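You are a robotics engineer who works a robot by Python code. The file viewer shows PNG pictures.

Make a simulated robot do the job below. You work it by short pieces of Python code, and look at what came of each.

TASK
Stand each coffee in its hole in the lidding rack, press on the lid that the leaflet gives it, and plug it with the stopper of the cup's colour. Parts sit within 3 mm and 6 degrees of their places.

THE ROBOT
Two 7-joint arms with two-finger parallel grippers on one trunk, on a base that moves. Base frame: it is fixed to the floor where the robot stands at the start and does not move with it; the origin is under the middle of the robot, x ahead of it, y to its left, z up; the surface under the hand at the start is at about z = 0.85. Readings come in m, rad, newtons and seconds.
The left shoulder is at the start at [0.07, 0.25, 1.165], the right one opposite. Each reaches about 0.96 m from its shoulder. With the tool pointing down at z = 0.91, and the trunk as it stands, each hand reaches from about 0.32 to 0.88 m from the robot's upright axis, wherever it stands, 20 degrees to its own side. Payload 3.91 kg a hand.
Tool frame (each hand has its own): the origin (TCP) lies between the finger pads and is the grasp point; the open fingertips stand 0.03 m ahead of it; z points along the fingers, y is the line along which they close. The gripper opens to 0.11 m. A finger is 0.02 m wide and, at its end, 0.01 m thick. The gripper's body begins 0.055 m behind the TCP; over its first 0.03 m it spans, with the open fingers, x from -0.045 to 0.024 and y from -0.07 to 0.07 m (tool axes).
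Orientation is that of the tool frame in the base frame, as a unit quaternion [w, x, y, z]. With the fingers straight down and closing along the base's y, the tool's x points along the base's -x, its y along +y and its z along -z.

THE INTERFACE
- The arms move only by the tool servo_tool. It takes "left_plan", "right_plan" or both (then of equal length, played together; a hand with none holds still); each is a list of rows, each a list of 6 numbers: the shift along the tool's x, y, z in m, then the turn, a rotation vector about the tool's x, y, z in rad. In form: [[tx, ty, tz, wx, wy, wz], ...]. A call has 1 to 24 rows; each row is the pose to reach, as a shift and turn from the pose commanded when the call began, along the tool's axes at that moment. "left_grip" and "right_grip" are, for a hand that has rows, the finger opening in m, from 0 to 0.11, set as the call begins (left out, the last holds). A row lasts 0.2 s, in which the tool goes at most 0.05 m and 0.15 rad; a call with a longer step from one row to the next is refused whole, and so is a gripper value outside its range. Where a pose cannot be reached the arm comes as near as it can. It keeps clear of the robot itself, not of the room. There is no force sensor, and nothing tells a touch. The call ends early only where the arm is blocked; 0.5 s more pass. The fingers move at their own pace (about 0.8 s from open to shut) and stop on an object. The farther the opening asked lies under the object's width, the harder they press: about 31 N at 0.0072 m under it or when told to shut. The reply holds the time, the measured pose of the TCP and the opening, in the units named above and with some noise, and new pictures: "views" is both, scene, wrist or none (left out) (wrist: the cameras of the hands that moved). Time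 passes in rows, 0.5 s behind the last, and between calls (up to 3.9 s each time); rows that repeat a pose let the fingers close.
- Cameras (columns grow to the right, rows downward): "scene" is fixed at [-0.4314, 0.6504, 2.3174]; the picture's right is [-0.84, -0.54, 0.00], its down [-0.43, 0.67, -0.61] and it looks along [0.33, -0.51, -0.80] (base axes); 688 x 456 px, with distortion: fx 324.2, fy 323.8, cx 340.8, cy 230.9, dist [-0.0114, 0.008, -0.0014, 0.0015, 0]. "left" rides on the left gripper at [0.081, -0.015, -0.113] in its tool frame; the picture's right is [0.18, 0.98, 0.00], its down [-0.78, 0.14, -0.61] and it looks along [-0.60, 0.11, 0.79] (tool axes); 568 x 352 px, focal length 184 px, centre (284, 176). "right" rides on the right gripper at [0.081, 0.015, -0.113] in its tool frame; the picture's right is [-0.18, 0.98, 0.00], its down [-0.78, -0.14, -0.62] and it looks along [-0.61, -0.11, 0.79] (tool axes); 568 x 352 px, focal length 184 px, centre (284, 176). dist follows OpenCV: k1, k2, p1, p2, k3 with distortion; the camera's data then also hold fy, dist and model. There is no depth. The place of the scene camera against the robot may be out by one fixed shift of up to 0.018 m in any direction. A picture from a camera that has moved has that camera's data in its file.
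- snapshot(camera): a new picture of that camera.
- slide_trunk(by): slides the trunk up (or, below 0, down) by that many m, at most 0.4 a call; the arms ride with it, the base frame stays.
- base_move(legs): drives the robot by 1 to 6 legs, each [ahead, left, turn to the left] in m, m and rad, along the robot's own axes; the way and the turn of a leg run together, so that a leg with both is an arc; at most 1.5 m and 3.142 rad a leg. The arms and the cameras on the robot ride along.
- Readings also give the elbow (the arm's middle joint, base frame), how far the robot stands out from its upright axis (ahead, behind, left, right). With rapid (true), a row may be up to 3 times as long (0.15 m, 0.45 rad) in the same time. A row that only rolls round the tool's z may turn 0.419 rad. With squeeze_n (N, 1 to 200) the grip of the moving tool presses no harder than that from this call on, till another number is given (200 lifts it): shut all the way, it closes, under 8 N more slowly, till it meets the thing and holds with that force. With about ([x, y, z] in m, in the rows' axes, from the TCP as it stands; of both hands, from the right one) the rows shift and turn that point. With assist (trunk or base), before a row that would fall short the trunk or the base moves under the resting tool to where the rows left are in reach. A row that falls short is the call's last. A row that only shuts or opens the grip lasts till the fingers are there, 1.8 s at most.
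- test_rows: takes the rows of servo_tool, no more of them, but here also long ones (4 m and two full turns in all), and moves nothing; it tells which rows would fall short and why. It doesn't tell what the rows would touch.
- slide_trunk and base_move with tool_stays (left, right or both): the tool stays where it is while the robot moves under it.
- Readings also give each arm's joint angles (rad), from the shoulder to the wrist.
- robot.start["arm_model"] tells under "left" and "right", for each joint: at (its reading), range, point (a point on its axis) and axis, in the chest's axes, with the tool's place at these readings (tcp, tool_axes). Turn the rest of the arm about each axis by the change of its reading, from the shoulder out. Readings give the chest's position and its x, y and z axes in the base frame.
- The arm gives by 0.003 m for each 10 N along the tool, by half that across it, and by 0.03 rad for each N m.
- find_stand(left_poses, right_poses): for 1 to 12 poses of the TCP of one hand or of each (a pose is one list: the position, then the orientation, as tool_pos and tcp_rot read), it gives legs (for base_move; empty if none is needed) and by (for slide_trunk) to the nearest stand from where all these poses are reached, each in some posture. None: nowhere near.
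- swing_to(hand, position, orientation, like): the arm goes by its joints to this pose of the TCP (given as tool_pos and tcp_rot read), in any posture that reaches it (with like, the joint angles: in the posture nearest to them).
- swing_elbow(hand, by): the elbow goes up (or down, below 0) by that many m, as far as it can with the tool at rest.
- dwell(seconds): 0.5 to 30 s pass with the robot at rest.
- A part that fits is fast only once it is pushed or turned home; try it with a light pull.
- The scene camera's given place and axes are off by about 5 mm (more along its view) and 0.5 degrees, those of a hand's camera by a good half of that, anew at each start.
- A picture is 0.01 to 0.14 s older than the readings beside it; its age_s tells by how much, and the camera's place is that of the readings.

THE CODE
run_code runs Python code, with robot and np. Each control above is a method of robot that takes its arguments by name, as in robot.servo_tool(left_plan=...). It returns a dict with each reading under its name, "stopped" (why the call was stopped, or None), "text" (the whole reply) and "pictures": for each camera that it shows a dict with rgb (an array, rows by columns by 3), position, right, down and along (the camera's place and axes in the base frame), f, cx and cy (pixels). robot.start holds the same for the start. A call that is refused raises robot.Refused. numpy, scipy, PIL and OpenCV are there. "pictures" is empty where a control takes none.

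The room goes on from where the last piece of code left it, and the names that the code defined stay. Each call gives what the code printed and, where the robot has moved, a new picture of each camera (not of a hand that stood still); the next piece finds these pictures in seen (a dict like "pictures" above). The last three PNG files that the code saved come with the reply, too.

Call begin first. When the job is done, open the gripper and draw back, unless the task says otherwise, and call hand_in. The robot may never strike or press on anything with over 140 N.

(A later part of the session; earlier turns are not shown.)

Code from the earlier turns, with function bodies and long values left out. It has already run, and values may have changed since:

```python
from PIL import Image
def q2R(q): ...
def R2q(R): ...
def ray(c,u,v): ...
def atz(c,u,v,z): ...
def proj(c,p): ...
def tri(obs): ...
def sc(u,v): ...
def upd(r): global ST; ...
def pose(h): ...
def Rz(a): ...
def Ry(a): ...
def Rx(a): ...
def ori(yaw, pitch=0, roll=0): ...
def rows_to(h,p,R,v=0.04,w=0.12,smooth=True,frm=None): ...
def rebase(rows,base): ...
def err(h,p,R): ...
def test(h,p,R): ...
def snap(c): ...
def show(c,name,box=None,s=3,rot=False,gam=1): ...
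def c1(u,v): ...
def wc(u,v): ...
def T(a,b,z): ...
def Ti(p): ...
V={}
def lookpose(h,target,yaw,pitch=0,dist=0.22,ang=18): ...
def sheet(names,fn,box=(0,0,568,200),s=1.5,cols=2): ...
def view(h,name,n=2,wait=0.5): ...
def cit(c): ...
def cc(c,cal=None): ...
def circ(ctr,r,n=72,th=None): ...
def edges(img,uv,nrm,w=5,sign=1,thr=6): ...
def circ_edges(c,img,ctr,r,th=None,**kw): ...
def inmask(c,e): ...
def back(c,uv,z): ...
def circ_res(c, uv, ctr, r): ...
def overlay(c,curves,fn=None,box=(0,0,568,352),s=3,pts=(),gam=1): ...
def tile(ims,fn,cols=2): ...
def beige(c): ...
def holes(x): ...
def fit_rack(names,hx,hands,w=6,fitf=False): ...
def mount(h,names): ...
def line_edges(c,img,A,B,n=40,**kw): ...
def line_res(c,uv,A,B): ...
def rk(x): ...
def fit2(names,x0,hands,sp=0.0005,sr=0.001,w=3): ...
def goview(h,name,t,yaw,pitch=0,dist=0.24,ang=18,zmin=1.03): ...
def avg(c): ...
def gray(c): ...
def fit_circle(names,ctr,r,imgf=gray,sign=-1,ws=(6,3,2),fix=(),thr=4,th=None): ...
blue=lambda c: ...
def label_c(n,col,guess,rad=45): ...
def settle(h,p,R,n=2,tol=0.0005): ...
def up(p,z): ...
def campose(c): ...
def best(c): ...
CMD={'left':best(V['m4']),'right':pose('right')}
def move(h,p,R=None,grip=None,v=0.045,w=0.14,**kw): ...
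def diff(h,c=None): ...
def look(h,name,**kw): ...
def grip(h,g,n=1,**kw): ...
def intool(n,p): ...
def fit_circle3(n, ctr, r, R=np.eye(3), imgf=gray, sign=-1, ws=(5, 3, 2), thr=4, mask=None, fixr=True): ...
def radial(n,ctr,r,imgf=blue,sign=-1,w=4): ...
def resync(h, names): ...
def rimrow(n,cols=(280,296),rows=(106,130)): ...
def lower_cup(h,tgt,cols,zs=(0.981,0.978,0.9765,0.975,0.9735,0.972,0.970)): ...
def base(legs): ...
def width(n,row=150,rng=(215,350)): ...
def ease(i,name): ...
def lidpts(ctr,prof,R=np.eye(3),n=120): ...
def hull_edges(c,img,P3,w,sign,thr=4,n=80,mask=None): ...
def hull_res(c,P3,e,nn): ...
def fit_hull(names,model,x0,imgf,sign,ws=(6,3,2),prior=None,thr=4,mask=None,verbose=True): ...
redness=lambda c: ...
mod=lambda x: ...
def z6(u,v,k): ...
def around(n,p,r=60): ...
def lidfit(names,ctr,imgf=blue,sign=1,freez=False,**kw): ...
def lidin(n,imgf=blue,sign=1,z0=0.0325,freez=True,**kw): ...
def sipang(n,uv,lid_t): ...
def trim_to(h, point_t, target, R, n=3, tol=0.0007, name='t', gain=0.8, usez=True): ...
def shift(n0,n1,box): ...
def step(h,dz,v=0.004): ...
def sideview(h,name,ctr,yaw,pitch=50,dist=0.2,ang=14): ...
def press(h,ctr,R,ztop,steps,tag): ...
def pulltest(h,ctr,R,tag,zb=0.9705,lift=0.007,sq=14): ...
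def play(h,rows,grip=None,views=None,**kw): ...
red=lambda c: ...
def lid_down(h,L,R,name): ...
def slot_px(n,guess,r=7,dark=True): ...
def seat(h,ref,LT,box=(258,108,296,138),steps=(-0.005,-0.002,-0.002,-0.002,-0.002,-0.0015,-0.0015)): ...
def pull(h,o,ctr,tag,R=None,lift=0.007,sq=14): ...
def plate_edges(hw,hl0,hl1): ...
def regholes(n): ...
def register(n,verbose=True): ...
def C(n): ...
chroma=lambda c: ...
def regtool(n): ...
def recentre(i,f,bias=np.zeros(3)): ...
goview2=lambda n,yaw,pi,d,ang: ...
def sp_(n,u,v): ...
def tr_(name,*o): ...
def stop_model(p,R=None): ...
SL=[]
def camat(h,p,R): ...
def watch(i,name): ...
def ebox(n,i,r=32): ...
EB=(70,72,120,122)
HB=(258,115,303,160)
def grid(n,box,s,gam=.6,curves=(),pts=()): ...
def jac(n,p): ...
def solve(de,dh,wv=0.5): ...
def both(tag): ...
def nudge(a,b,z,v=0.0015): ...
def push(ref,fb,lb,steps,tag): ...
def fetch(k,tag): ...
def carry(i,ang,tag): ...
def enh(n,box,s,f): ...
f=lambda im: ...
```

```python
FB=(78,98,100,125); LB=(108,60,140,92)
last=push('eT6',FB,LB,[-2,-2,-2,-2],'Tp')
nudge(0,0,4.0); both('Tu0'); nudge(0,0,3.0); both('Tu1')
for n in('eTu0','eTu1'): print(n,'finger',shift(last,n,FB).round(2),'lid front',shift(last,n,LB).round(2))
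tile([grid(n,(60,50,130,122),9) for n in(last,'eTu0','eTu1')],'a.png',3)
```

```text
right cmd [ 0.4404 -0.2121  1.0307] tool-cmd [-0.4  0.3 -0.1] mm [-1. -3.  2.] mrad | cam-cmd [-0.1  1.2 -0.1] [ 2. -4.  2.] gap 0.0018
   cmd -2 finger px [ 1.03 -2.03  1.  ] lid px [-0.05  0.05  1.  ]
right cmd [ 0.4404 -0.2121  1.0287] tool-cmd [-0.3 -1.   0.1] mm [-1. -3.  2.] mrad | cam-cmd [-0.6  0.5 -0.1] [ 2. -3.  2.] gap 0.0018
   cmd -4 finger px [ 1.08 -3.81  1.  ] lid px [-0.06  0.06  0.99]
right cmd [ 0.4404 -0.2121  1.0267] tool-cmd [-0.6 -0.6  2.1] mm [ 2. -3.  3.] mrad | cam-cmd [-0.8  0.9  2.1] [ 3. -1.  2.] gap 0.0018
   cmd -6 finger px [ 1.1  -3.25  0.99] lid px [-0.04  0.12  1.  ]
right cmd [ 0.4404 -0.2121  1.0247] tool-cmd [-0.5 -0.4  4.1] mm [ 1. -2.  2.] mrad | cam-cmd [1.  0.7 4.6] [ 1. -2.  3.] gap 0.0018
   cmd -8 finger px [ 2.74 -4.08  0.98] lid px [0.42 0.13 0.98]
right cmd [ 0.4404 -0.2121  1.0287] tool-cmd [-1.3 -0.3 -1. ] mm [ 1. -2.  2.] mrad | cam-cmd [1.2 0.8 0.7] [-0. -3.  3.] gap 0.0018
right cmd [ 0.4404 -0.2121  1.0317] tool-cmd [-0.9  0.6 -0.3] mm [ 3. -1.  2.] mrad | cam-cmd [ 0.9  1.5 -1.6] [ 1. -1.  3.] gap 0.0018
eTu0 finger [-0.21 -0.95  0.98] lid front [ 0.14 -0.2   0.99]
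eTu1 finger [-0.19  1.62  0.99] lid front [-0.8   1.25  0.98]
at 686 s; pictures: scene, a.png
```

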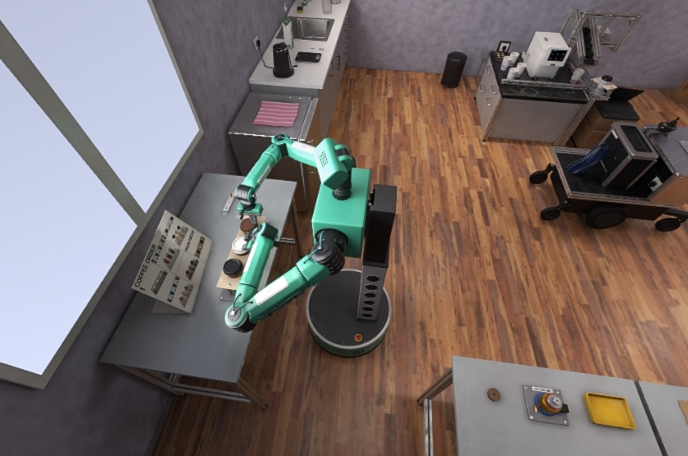

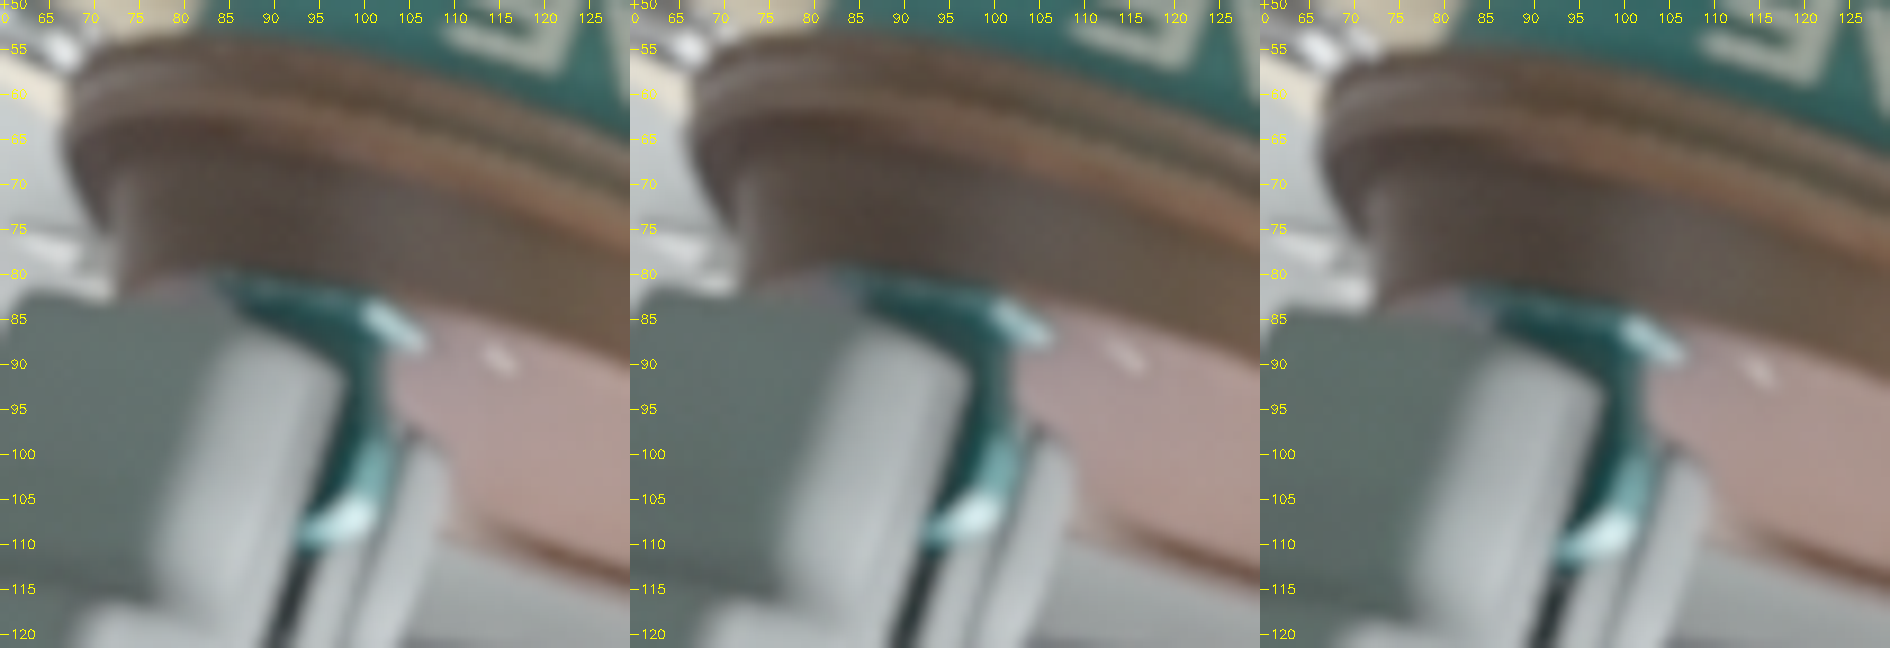

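```python
nudge(0,0,-7); both('Tv0'); nudge(0,0,3)
grip('right',0.02,3); step('right',0.035,v=0.012); both('Tv3')
print('lid',shift('eT2','eTv3',LB).round(2))
Image.fromarray(grid('eTv3',(50,30,200,135),7)).save('b.png')
move('left',CMD['left'][0]+T(0,0.1,0.03)); move('left',CMD['left'][0]+T(0,0.19,0))
fetch('orange','go')
```

```text
right cmd [ 0.4404 -0.2121  1.0247] tool-cmd [-1.  -0.9  3.3] mm [ 4. -2.  3.] mrad | cam-cmd [0.1 0.3 3.6] [ 1. -3.  4.] gap 0.0018
right cmd [ 0.4404 -0.2121  1.0627] tool-cmd [-1.6  0.5 -0.4] mm [ 4. -2.  2.] mrad | cam-cmd [ 0.   0.3 -0.4] [ 2. -2.  3.] gap 0.0198
lid [ 0.16 -0.04  1.  ]
every row is in reach
every row is in reach
right cmd [ 0.6936 -0.491   0.925 ] tool-cmd [ 3.3  2.1 -1.1] mm [-1. -6.  5.] mrad | cam-cmd [ 3.7  3.  -0.8] [ 1. -4.  4.] gap 0.0297
resync [ 3.5198  2.5392 -0.9571]
right cmd [ 0.6936 -0.491   0.905 ] tool-cmd [-1.5  0.  -1.6] mm [-1. -3.  5.] mrad | cam-cmd [-0.7  0.3 -0.5] [-1. -3.  4.] gap 0.0137
   off mm [-1.   0.1 -1. ]
right cmd [ 0.6944 -0.4911  0.9058] tool-cmd [-1.   1.3 -0.6] mm [-1. -3.  5.] mrad | cam-cmd [-1.4  1.8  0.1] [ 1. -3.  5.] gap 0.0137
   off mm [-0.3  1.5  0.6]
right cmd [ 0.6946 -0.4923  0.9054] tool-cmd [-0.5  0.5 -0.3] mm [-1. -3.  5.] mrad | cam-cmd [-0.6  0.7 -0.3] [-0. -4.  6.] gap 0.0137
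   off mm [ 0.6 -0.7  0.1]
at 704 s; pictures: scene, right, left, b.png, a.png
```

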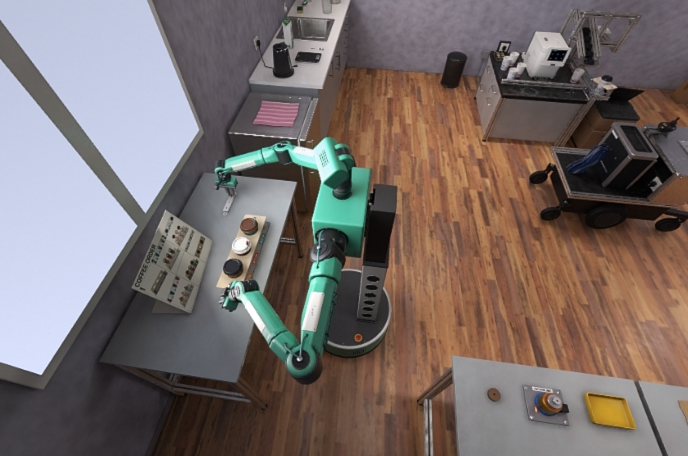

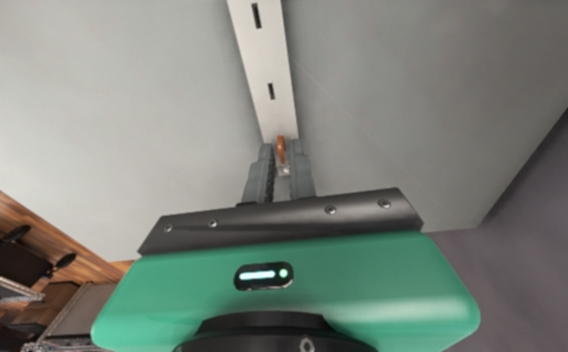

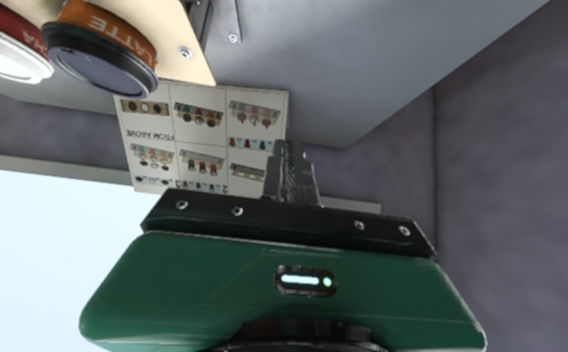

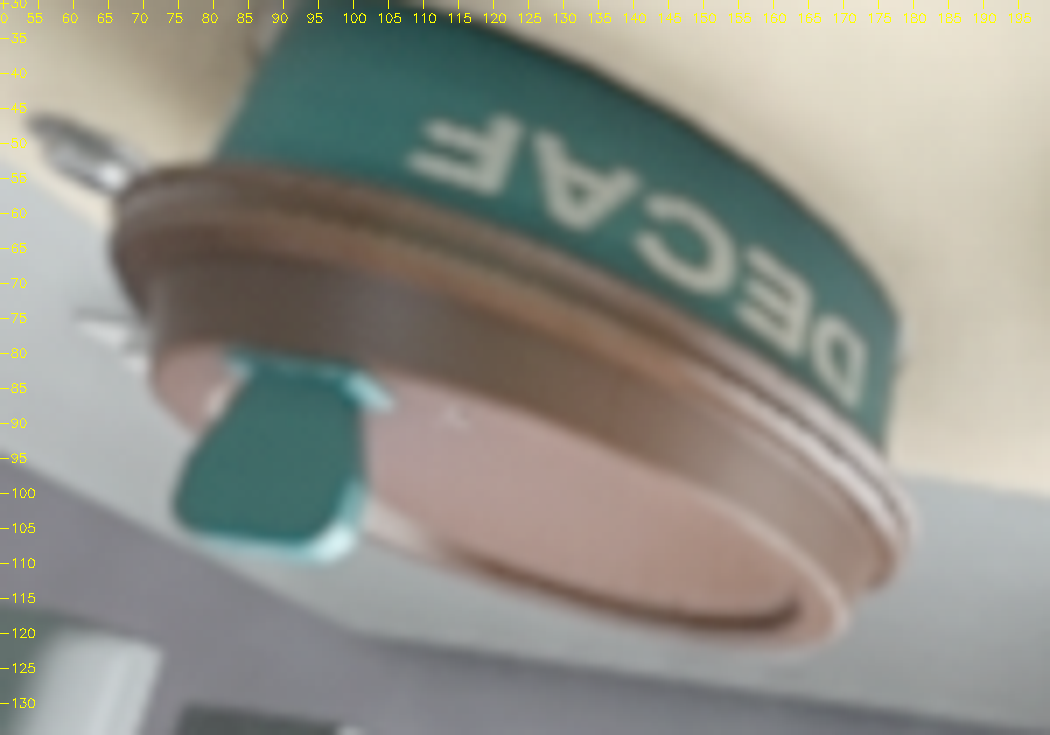

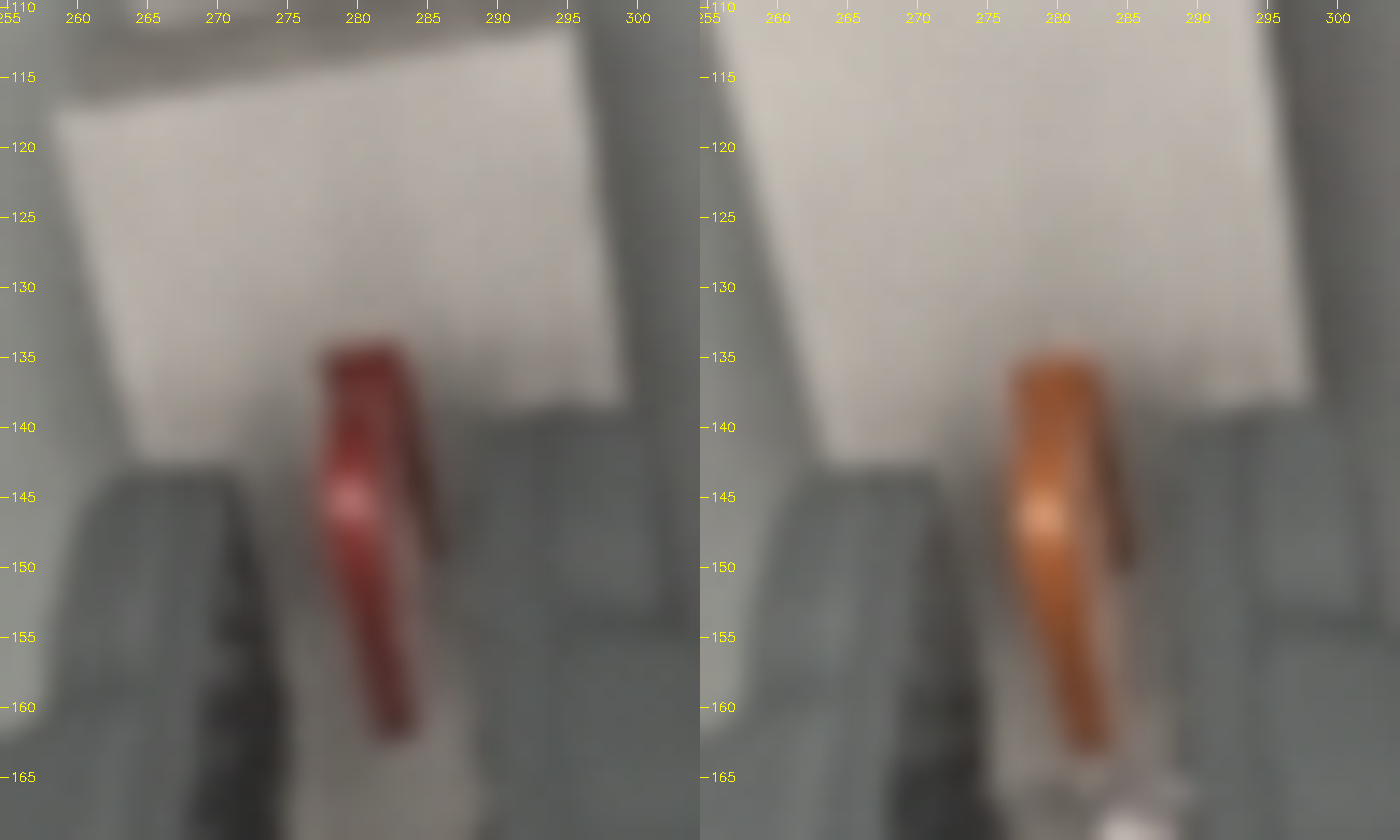

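```python
carry(0,1.7,'O')
```

```text
right cmd [ 0.6946 -0.4923  0.9054] tool-cmd [-0.7  0.1 -0.2] mm [ 1. -2. -6.] mrad | cam-cmd [-1.3  1.  -1.3] [-1. -3. -4.] gap 0.002
right cmd [ 0.6946 -0.4923  0.9474] tool-cmd [-2.2  1.4  0. ] mm [ 1. -2. -6.] mrad | cam-cmd [-1.8  0.8  1.1] [ 0. -2. -4.] gap 0.002
shift in fingers [0.15 0.6  0.89]
right cmd [0.4429 0.0425 1.0647] tool-cmd [-1.8 -0.5  3.2] mm [ 1.  3. -1.] mrad | cam-cmd [-0.3  0.   3.6] [-1.  3. -1.] gap 0.002
resync [-1.0283 -0.2315  3.405 ]
[0.4197 0.2214 1.0473] every row is in reach
left cmd [0.4197 0.2214 1.0473] tool-cmd [ 0.6 -2.2 -0.4] mm [-2.  3.  2.] mrad | cam-cmd [-0.1 -2.2 -1.5] [1. 3. 3.] gap 0.0033
right cmd [0.4429 0.0425 1.0497] tool-cmd [-0.9 -1.2 -0.4] mm [ 1.  3. -1.] mrad | cam-cmd [-0.6 -0.9 -0.7] [-0.  2. -1.] gap 0.002
right cmd [0.4429 0.0425 1.0427] tool-cmd [-1.1 -1.  -0.9] mm [ 1.  3. -1.] mrad | cam-cmd [-0.2 -2.1  0.2] [ 1.  3. -1.] gap 0.002
at 722 s; pictures: scene, right, left, a.png
```

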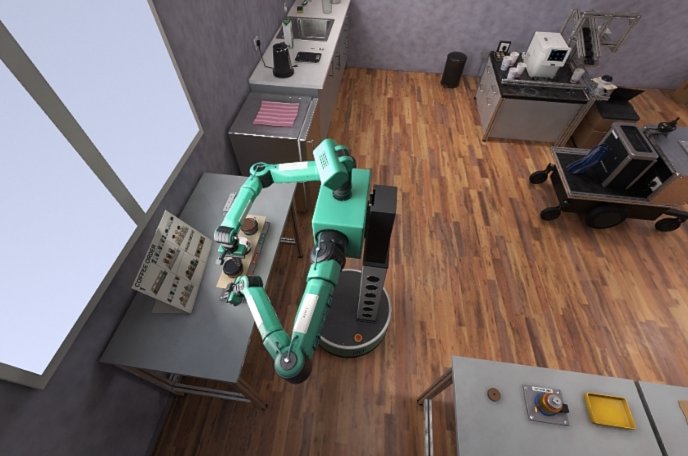

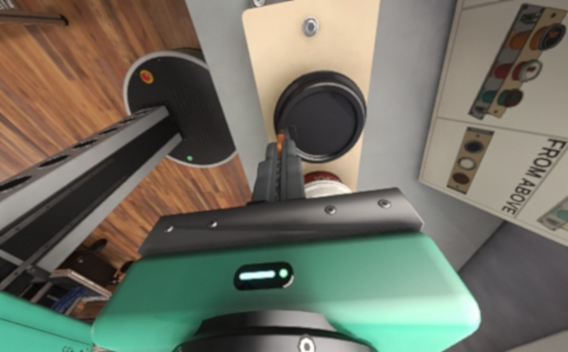

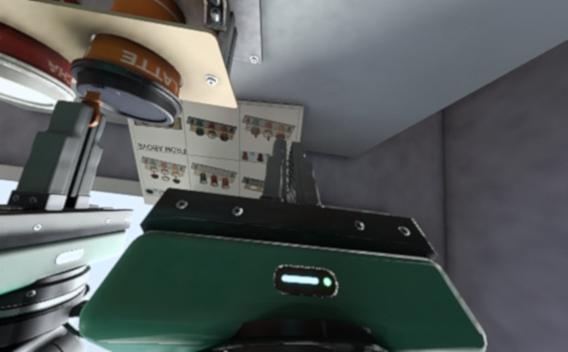

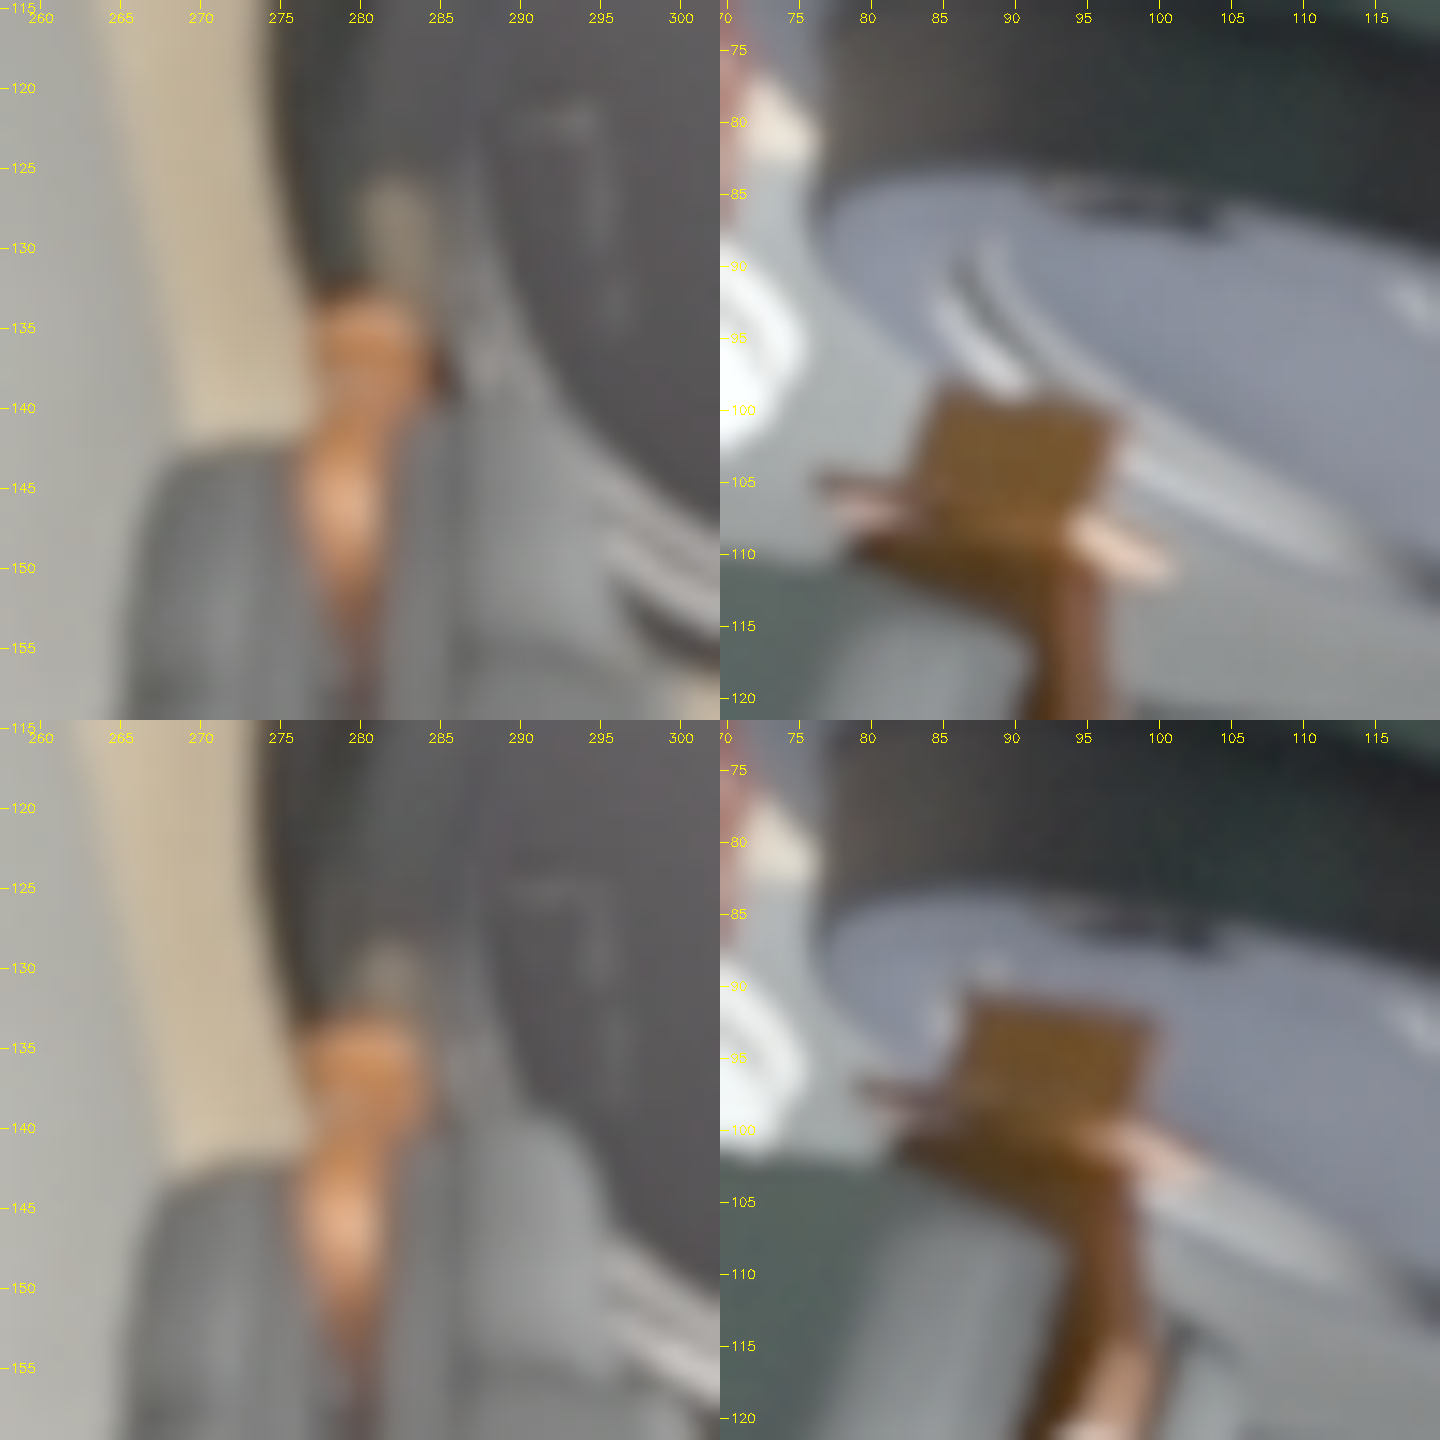

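```python
Je=jac('eO2',SL[0]); Jh=jac('hO2',SL[0]+T(0,0.0055,0))
x=solve(np.array([93.3,91.2])-[98.5,86.3],np.array([280.6,133.2])-[281.9,128.9])
nudge(-x[0],-x[1],-1.5); both('O3')
tile([grid('hO3',HB,16,.6),grid('eO3',EB,14.4)],'a.png',2)
```

```text
plug-slot mm [-1.36 -1.44  5.99] res [-0.01  0.    0.   -0.01]
right cmd [0.4442 0.044  1.0412] tool-cmd [-0.1 -0.5 -0.6] mm [ 1.  3. -1.] mrad | cam-cmd [ 0.1 -1.9  0.1] [-3.  1. -1.] gap 0.002
at 723 s; pictures: scene, a.png
```

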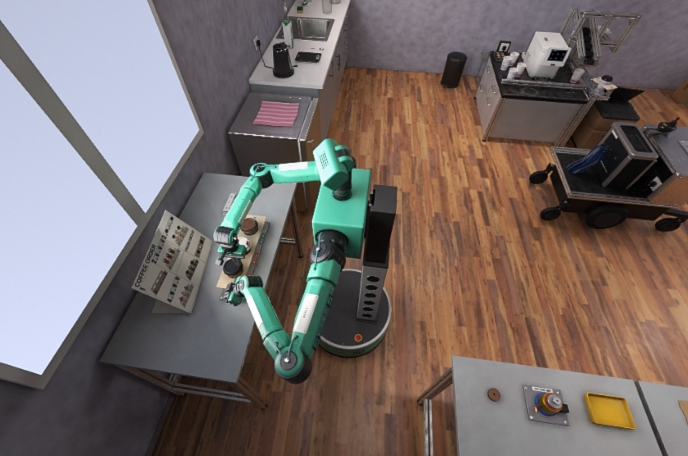

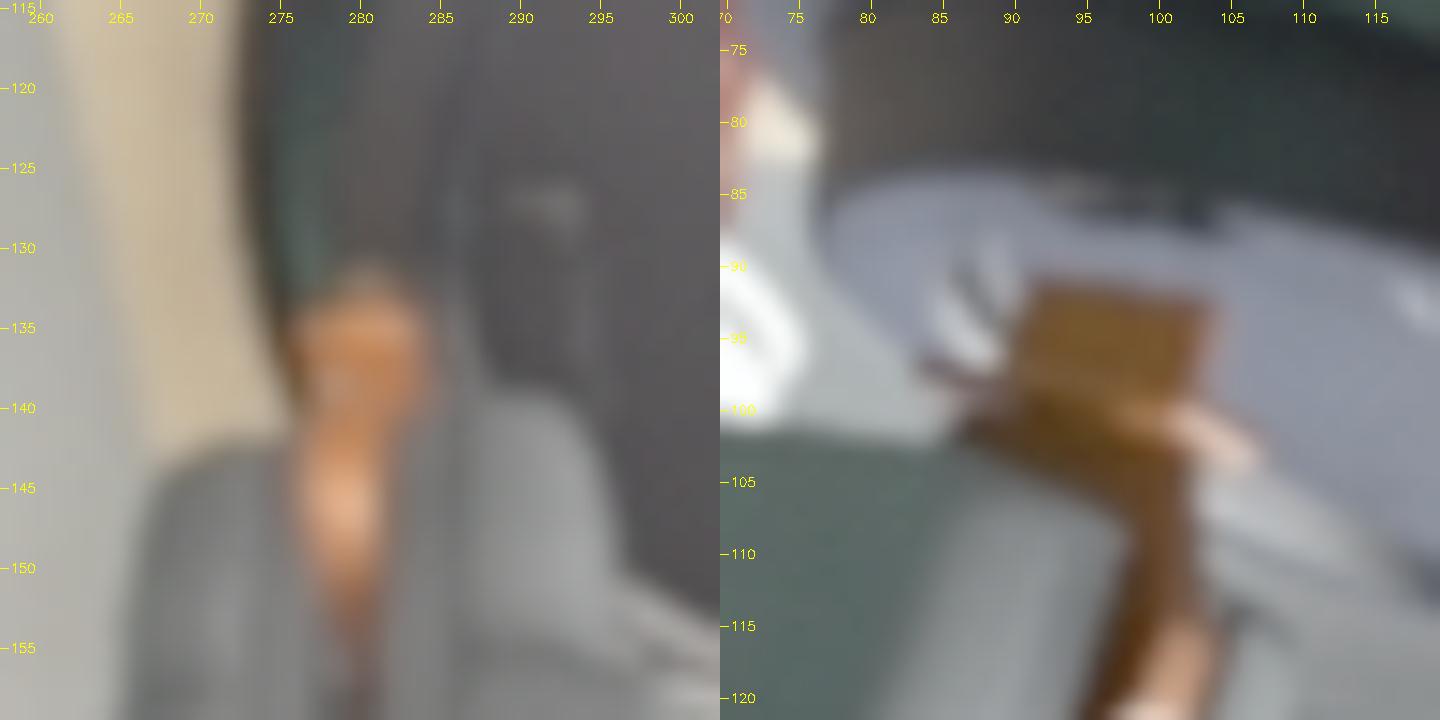

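```python
x=solve(np.array([97.4,91.0])-[98.5,86.3],np.array([280.6,133.2])-[280.6,131.3])
nudge(0,-0.2,-3); both('O4'); nudge(0,0,-2.5); both('O5')
for n in('eO4','eO5'): print(n,'lid',shift('eO2',n,LB).round(2))
tile([grid('hO4',HB,16,.6),grid('eO4',EB,14.4),grid('hO5',HB,16,.6),grid('eO5',EB,14.4)],'a.png',2)
```

```text
plug-slot mm [0.15 0.19 4.44] res [-0.02  0.01  0.02 -0.06]
right cmd [0.4442 0.0438 1.0382] tool-cmd [ 1.3 -1.  -0.1] mm [ 3.  2. -1.] mrad | cam-cmd [ 1.9 -0.9 -0.5] [-1.  2.  0.] gap 0.002
right cmd [0.4442 0.0438 1.0357] tool-cmd [ 0.  -1.8 -1.1] mm [ 3.  2. -1.] mrad | cam-cmd [ 0.8 -0.1  0.3] [2. 1. 1.] gap 0.002
eO4 lid [-0.06  0.03  1.  ]
eO5 lid [-0.07  0.07  1.  ]
at 725 s; pictures: scene, right, a.png
```

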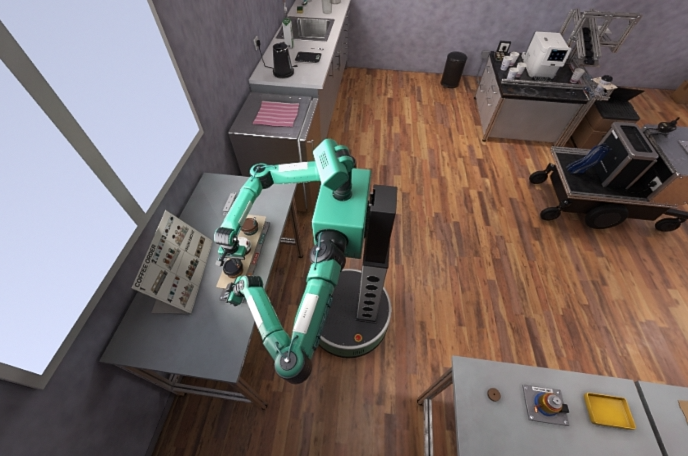

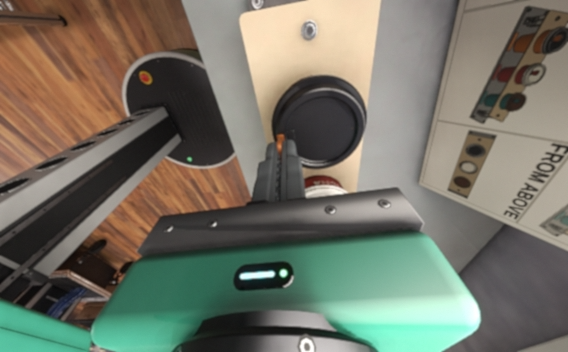

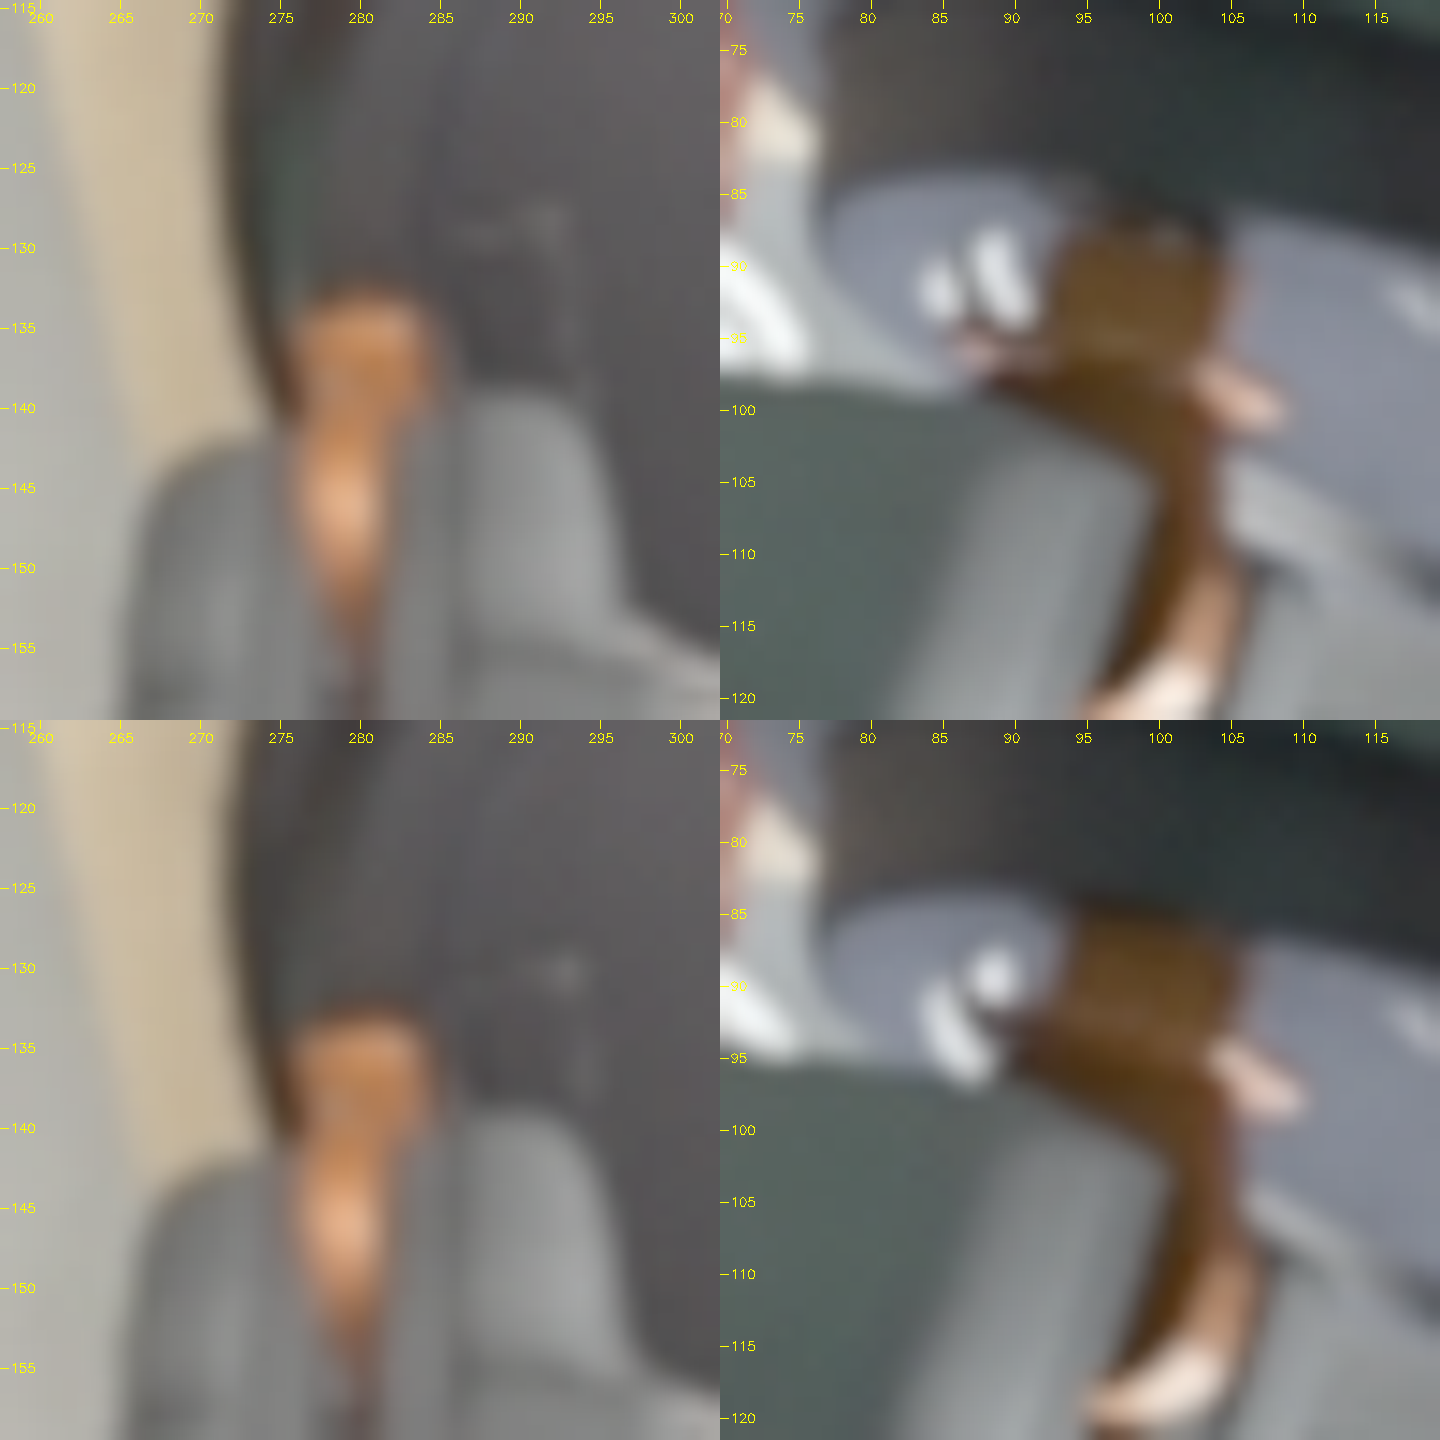

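```python
FB=(84,100,106,127)
nudge(-0.7,-0.3,-1.5); both('O6'); nudge(0,0,-2); both('O7')
for n in('eO6','eO7'): print(n,'finger',shift('eO5',n,FB).round(2),'lid',shift('eO2',n,LB).round(2))
tile([grid('eO6',EB,14.4),grid('eO7',EB,14.4)],'a.png',2)
```

```text
right cmd [0.4435 0.0435 1.0342] tool-cmd [ 0.8 -0.6  0.2] mm [ 1.  3. -1.] mrad | cam-cmd [-0.9 -0.8  0.4] [ 0.  1. -2.] gap 0.002
right cmd [0.4435 0.0435 1.0322] tool-cmd [-0.7 -0.6 -1.2] mm [ 3.  2. -1.] mrad | cam-cmd [ 0.1 -0.4  0.1] [-0.  1. -0.] gap 0.002
eO6 finger [-0.94 -1.34  0.98] lid [-0.03  0.03  1.  ]
eO7 finger [-0.93 -4.38  0.97] lid [0.03 0.02 1.  ]
at 728 s; pictures: scene, right, a.png
```

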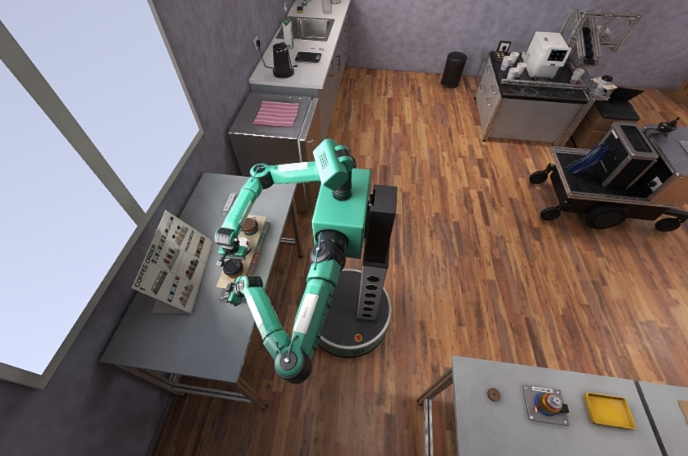

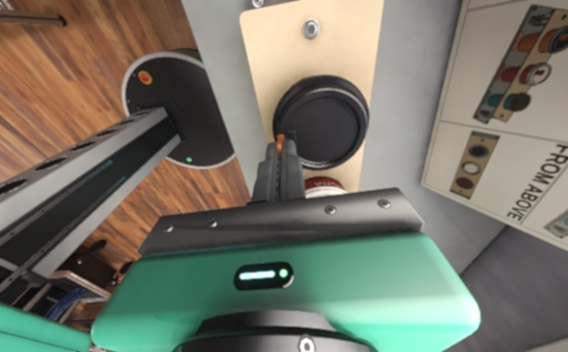

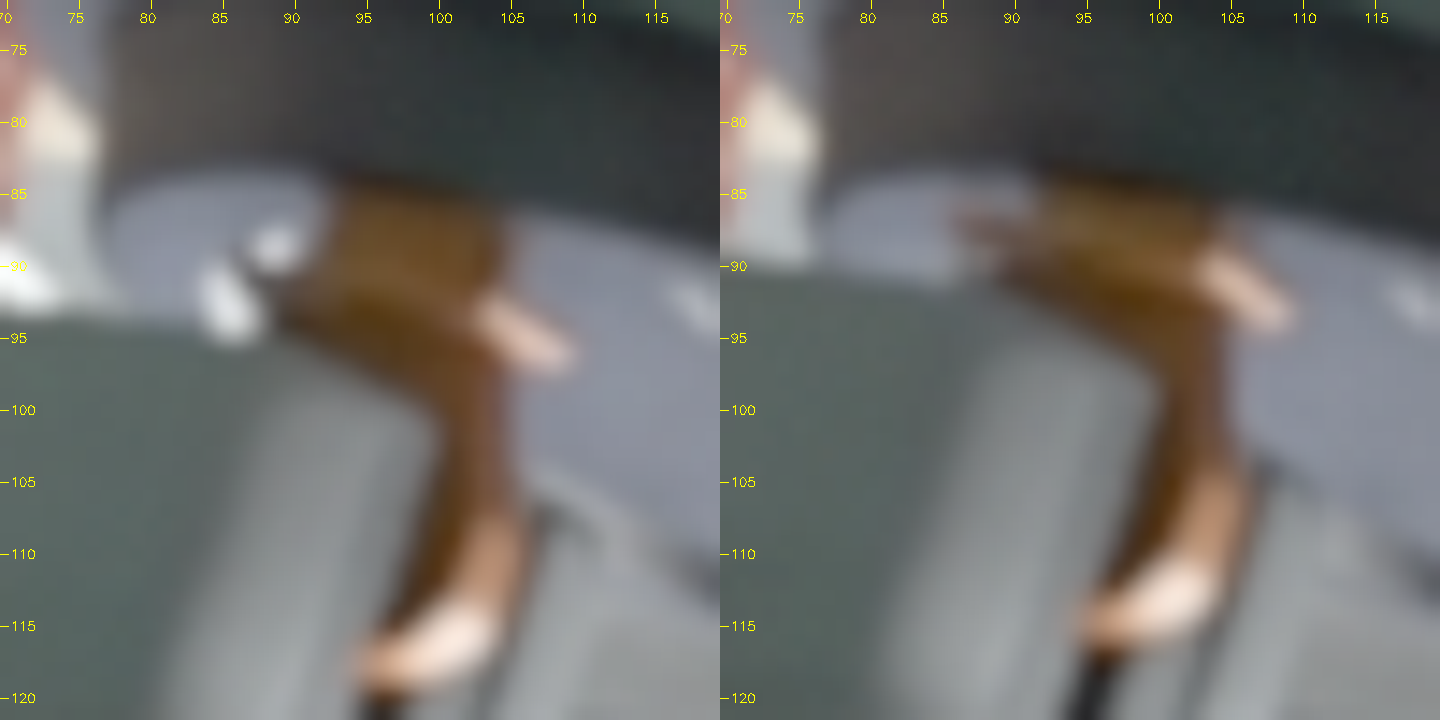

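```python
last=push('eO7',FB,LB,[-2,-2,-2,-1.5],'Op')
nudge(0,0,4.0); both('Ou0'); nudge(0,0,3.0); both('Ou1')
for n in('eOu0','eOu1'): print(n,'finger',shift(last,n,FB).round(2),'lid front',shift(last,n,LB).round(2))
tile([grid(n,(60,50,130,122),9) for n in(last,'eOu0','eOu1')],'a.png',3)
```

```text
right cmd [0.4435 0.0435 1.0302] tool-cmd [-0.4  0.  -0.3] mm [ 3.  2. -1.] mrad | cam-cmd [0.3 0.2 0.2] [-0.  0. -2.] gap 0.002
   cmd -2 finger px [ 1.11 -1.85  1.  ] lid px [0.17 0.04 0.99]
right cmd [0.4435 0.0435 1.0282] tool-cmd [ 0.6 -1.3  1.2] mm [ 1.  3. -1.] mrad | cam-cmd [-0.1 -0.2  1.7] [-0. -0. -2.] gap 0.002
   cmd -4 finger px [ 0.86 -2.77  0.98] lid px [ 0.46 -0.07  0.98]
right cmd [0.4435 0.0435 1.0262] tool-cmd [ 0.9 -1.2  3.3] mm [ 1.  3. -1.] mrad | cam-cmd [-0.2 -0.6  4.2] [ 0.  3. -2.] gap 0.002
   cmd -6 finger px [ 1.08 -2.28  0.98] lid px [0.7  0.22 0.98]
right cmd [0.4435 0.0435 1.0247] tool-cmd [ 0.9 -1.2  4.7] mm [ 3.  2. -1.] mrad | cam-cmd [-0.2 -0.6  5.7] [ 1.  3. -2.] gap 0.002
   cmd -7.5 finger px [ 1.13 -2.22  0.98] lid px [0.73 0.19 0.98]
right cmd [0.4435 0.0435 1.0287] tool-cmd [ 0.6 -1.2  0.8] mm [ 3.  2. -1.] mrad | cam-cmd [-0.3 -0.5  1.8] [ 1.  2. -2.] gap 0.002
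right cmd [0.4435 0.0435 1.0317] tool-cmd [-0.7 -0.1 -2.1] mm [-2.  6.  0.] mrad | cam-cmd [ 1.2  0.3 -1.2] [1. 5. 0.] gap 0.002
eOu0 finger [-0.62  0.01  0.97] lid front [ 0.11 -0.23  0.99]
eOu1 finger [-0.76  1.03  0.99] lid front [-1.11  0.12  0.99]
at 735 s; pictures: scene, a.png
```

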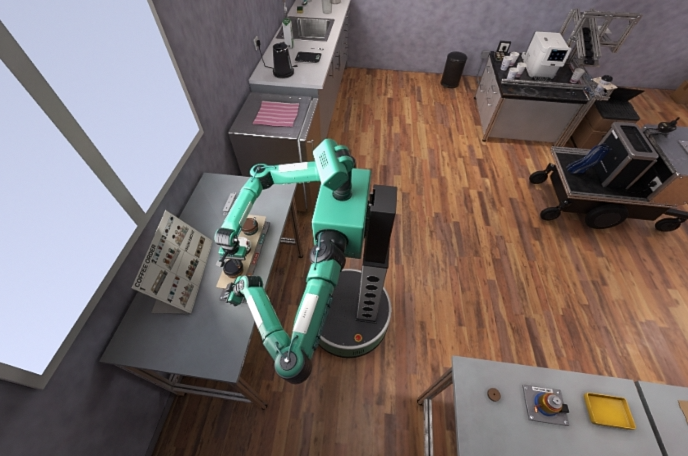

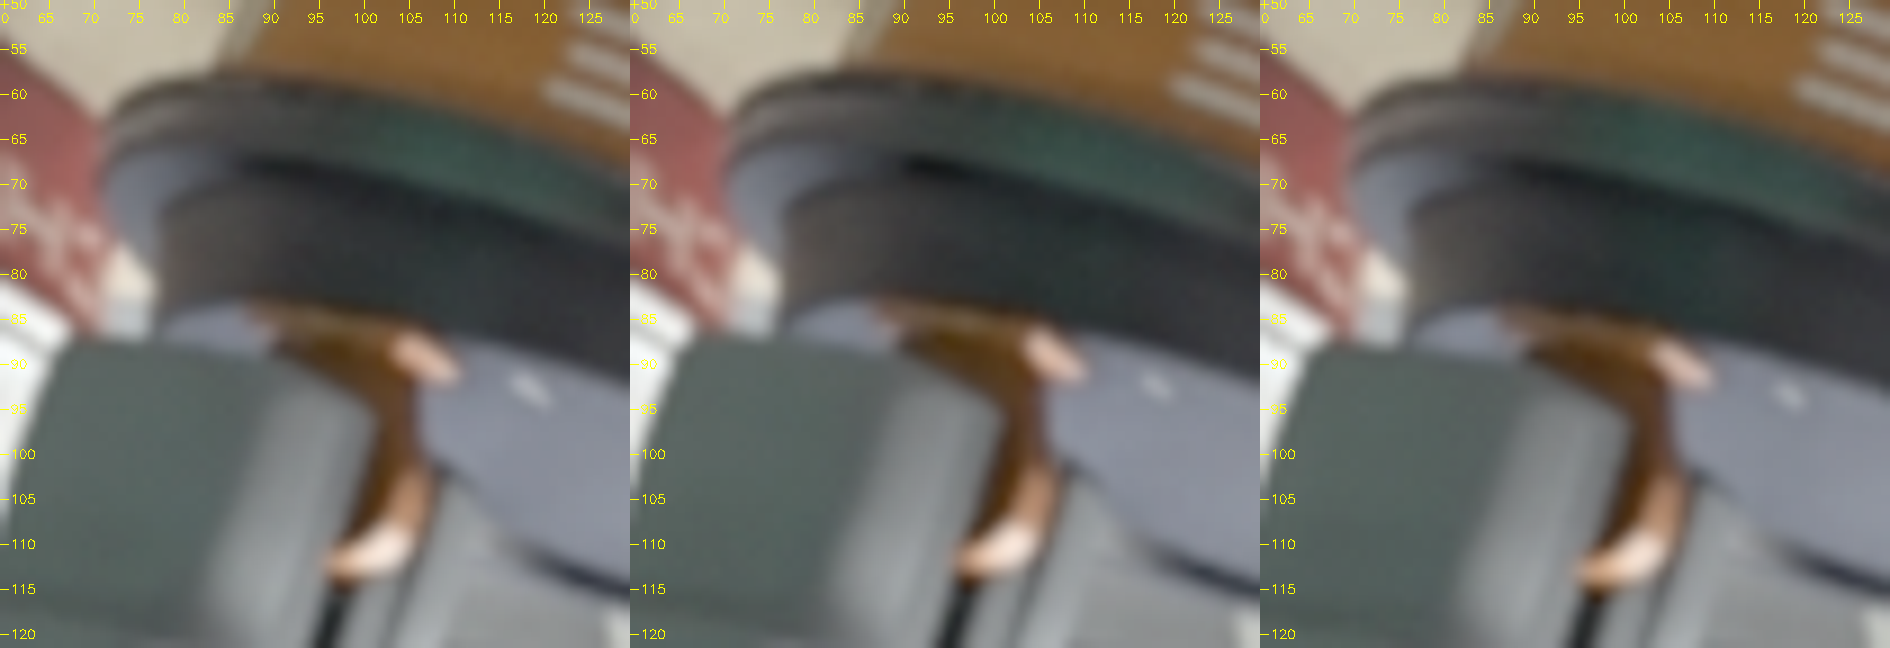

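```python
nudge(0,0,2.0); both('Ou2')
print('finger',shift(last,'eOu2',FB).round(2),'lid front',shift(last,'eOu2',LB).round(2))
tile([grid(n,(60,50,130,122),9) for n in(last,'eOu2')],'a.png',2)
```

```text
right cmd [0.4435 0.0435 1.0337] tool-cmd [-0.6 -0.8 -0.6] mm [-2.  6.  0.] mrad | cam-cmd [-0.4 -0.7  0.4] [ 0.  6. -1.] gap 0.002
finger [-2.28  3.69  0.98] lid front [-2.62  2.92  0.99]
at 736 s; pictures: scene, a.png
```

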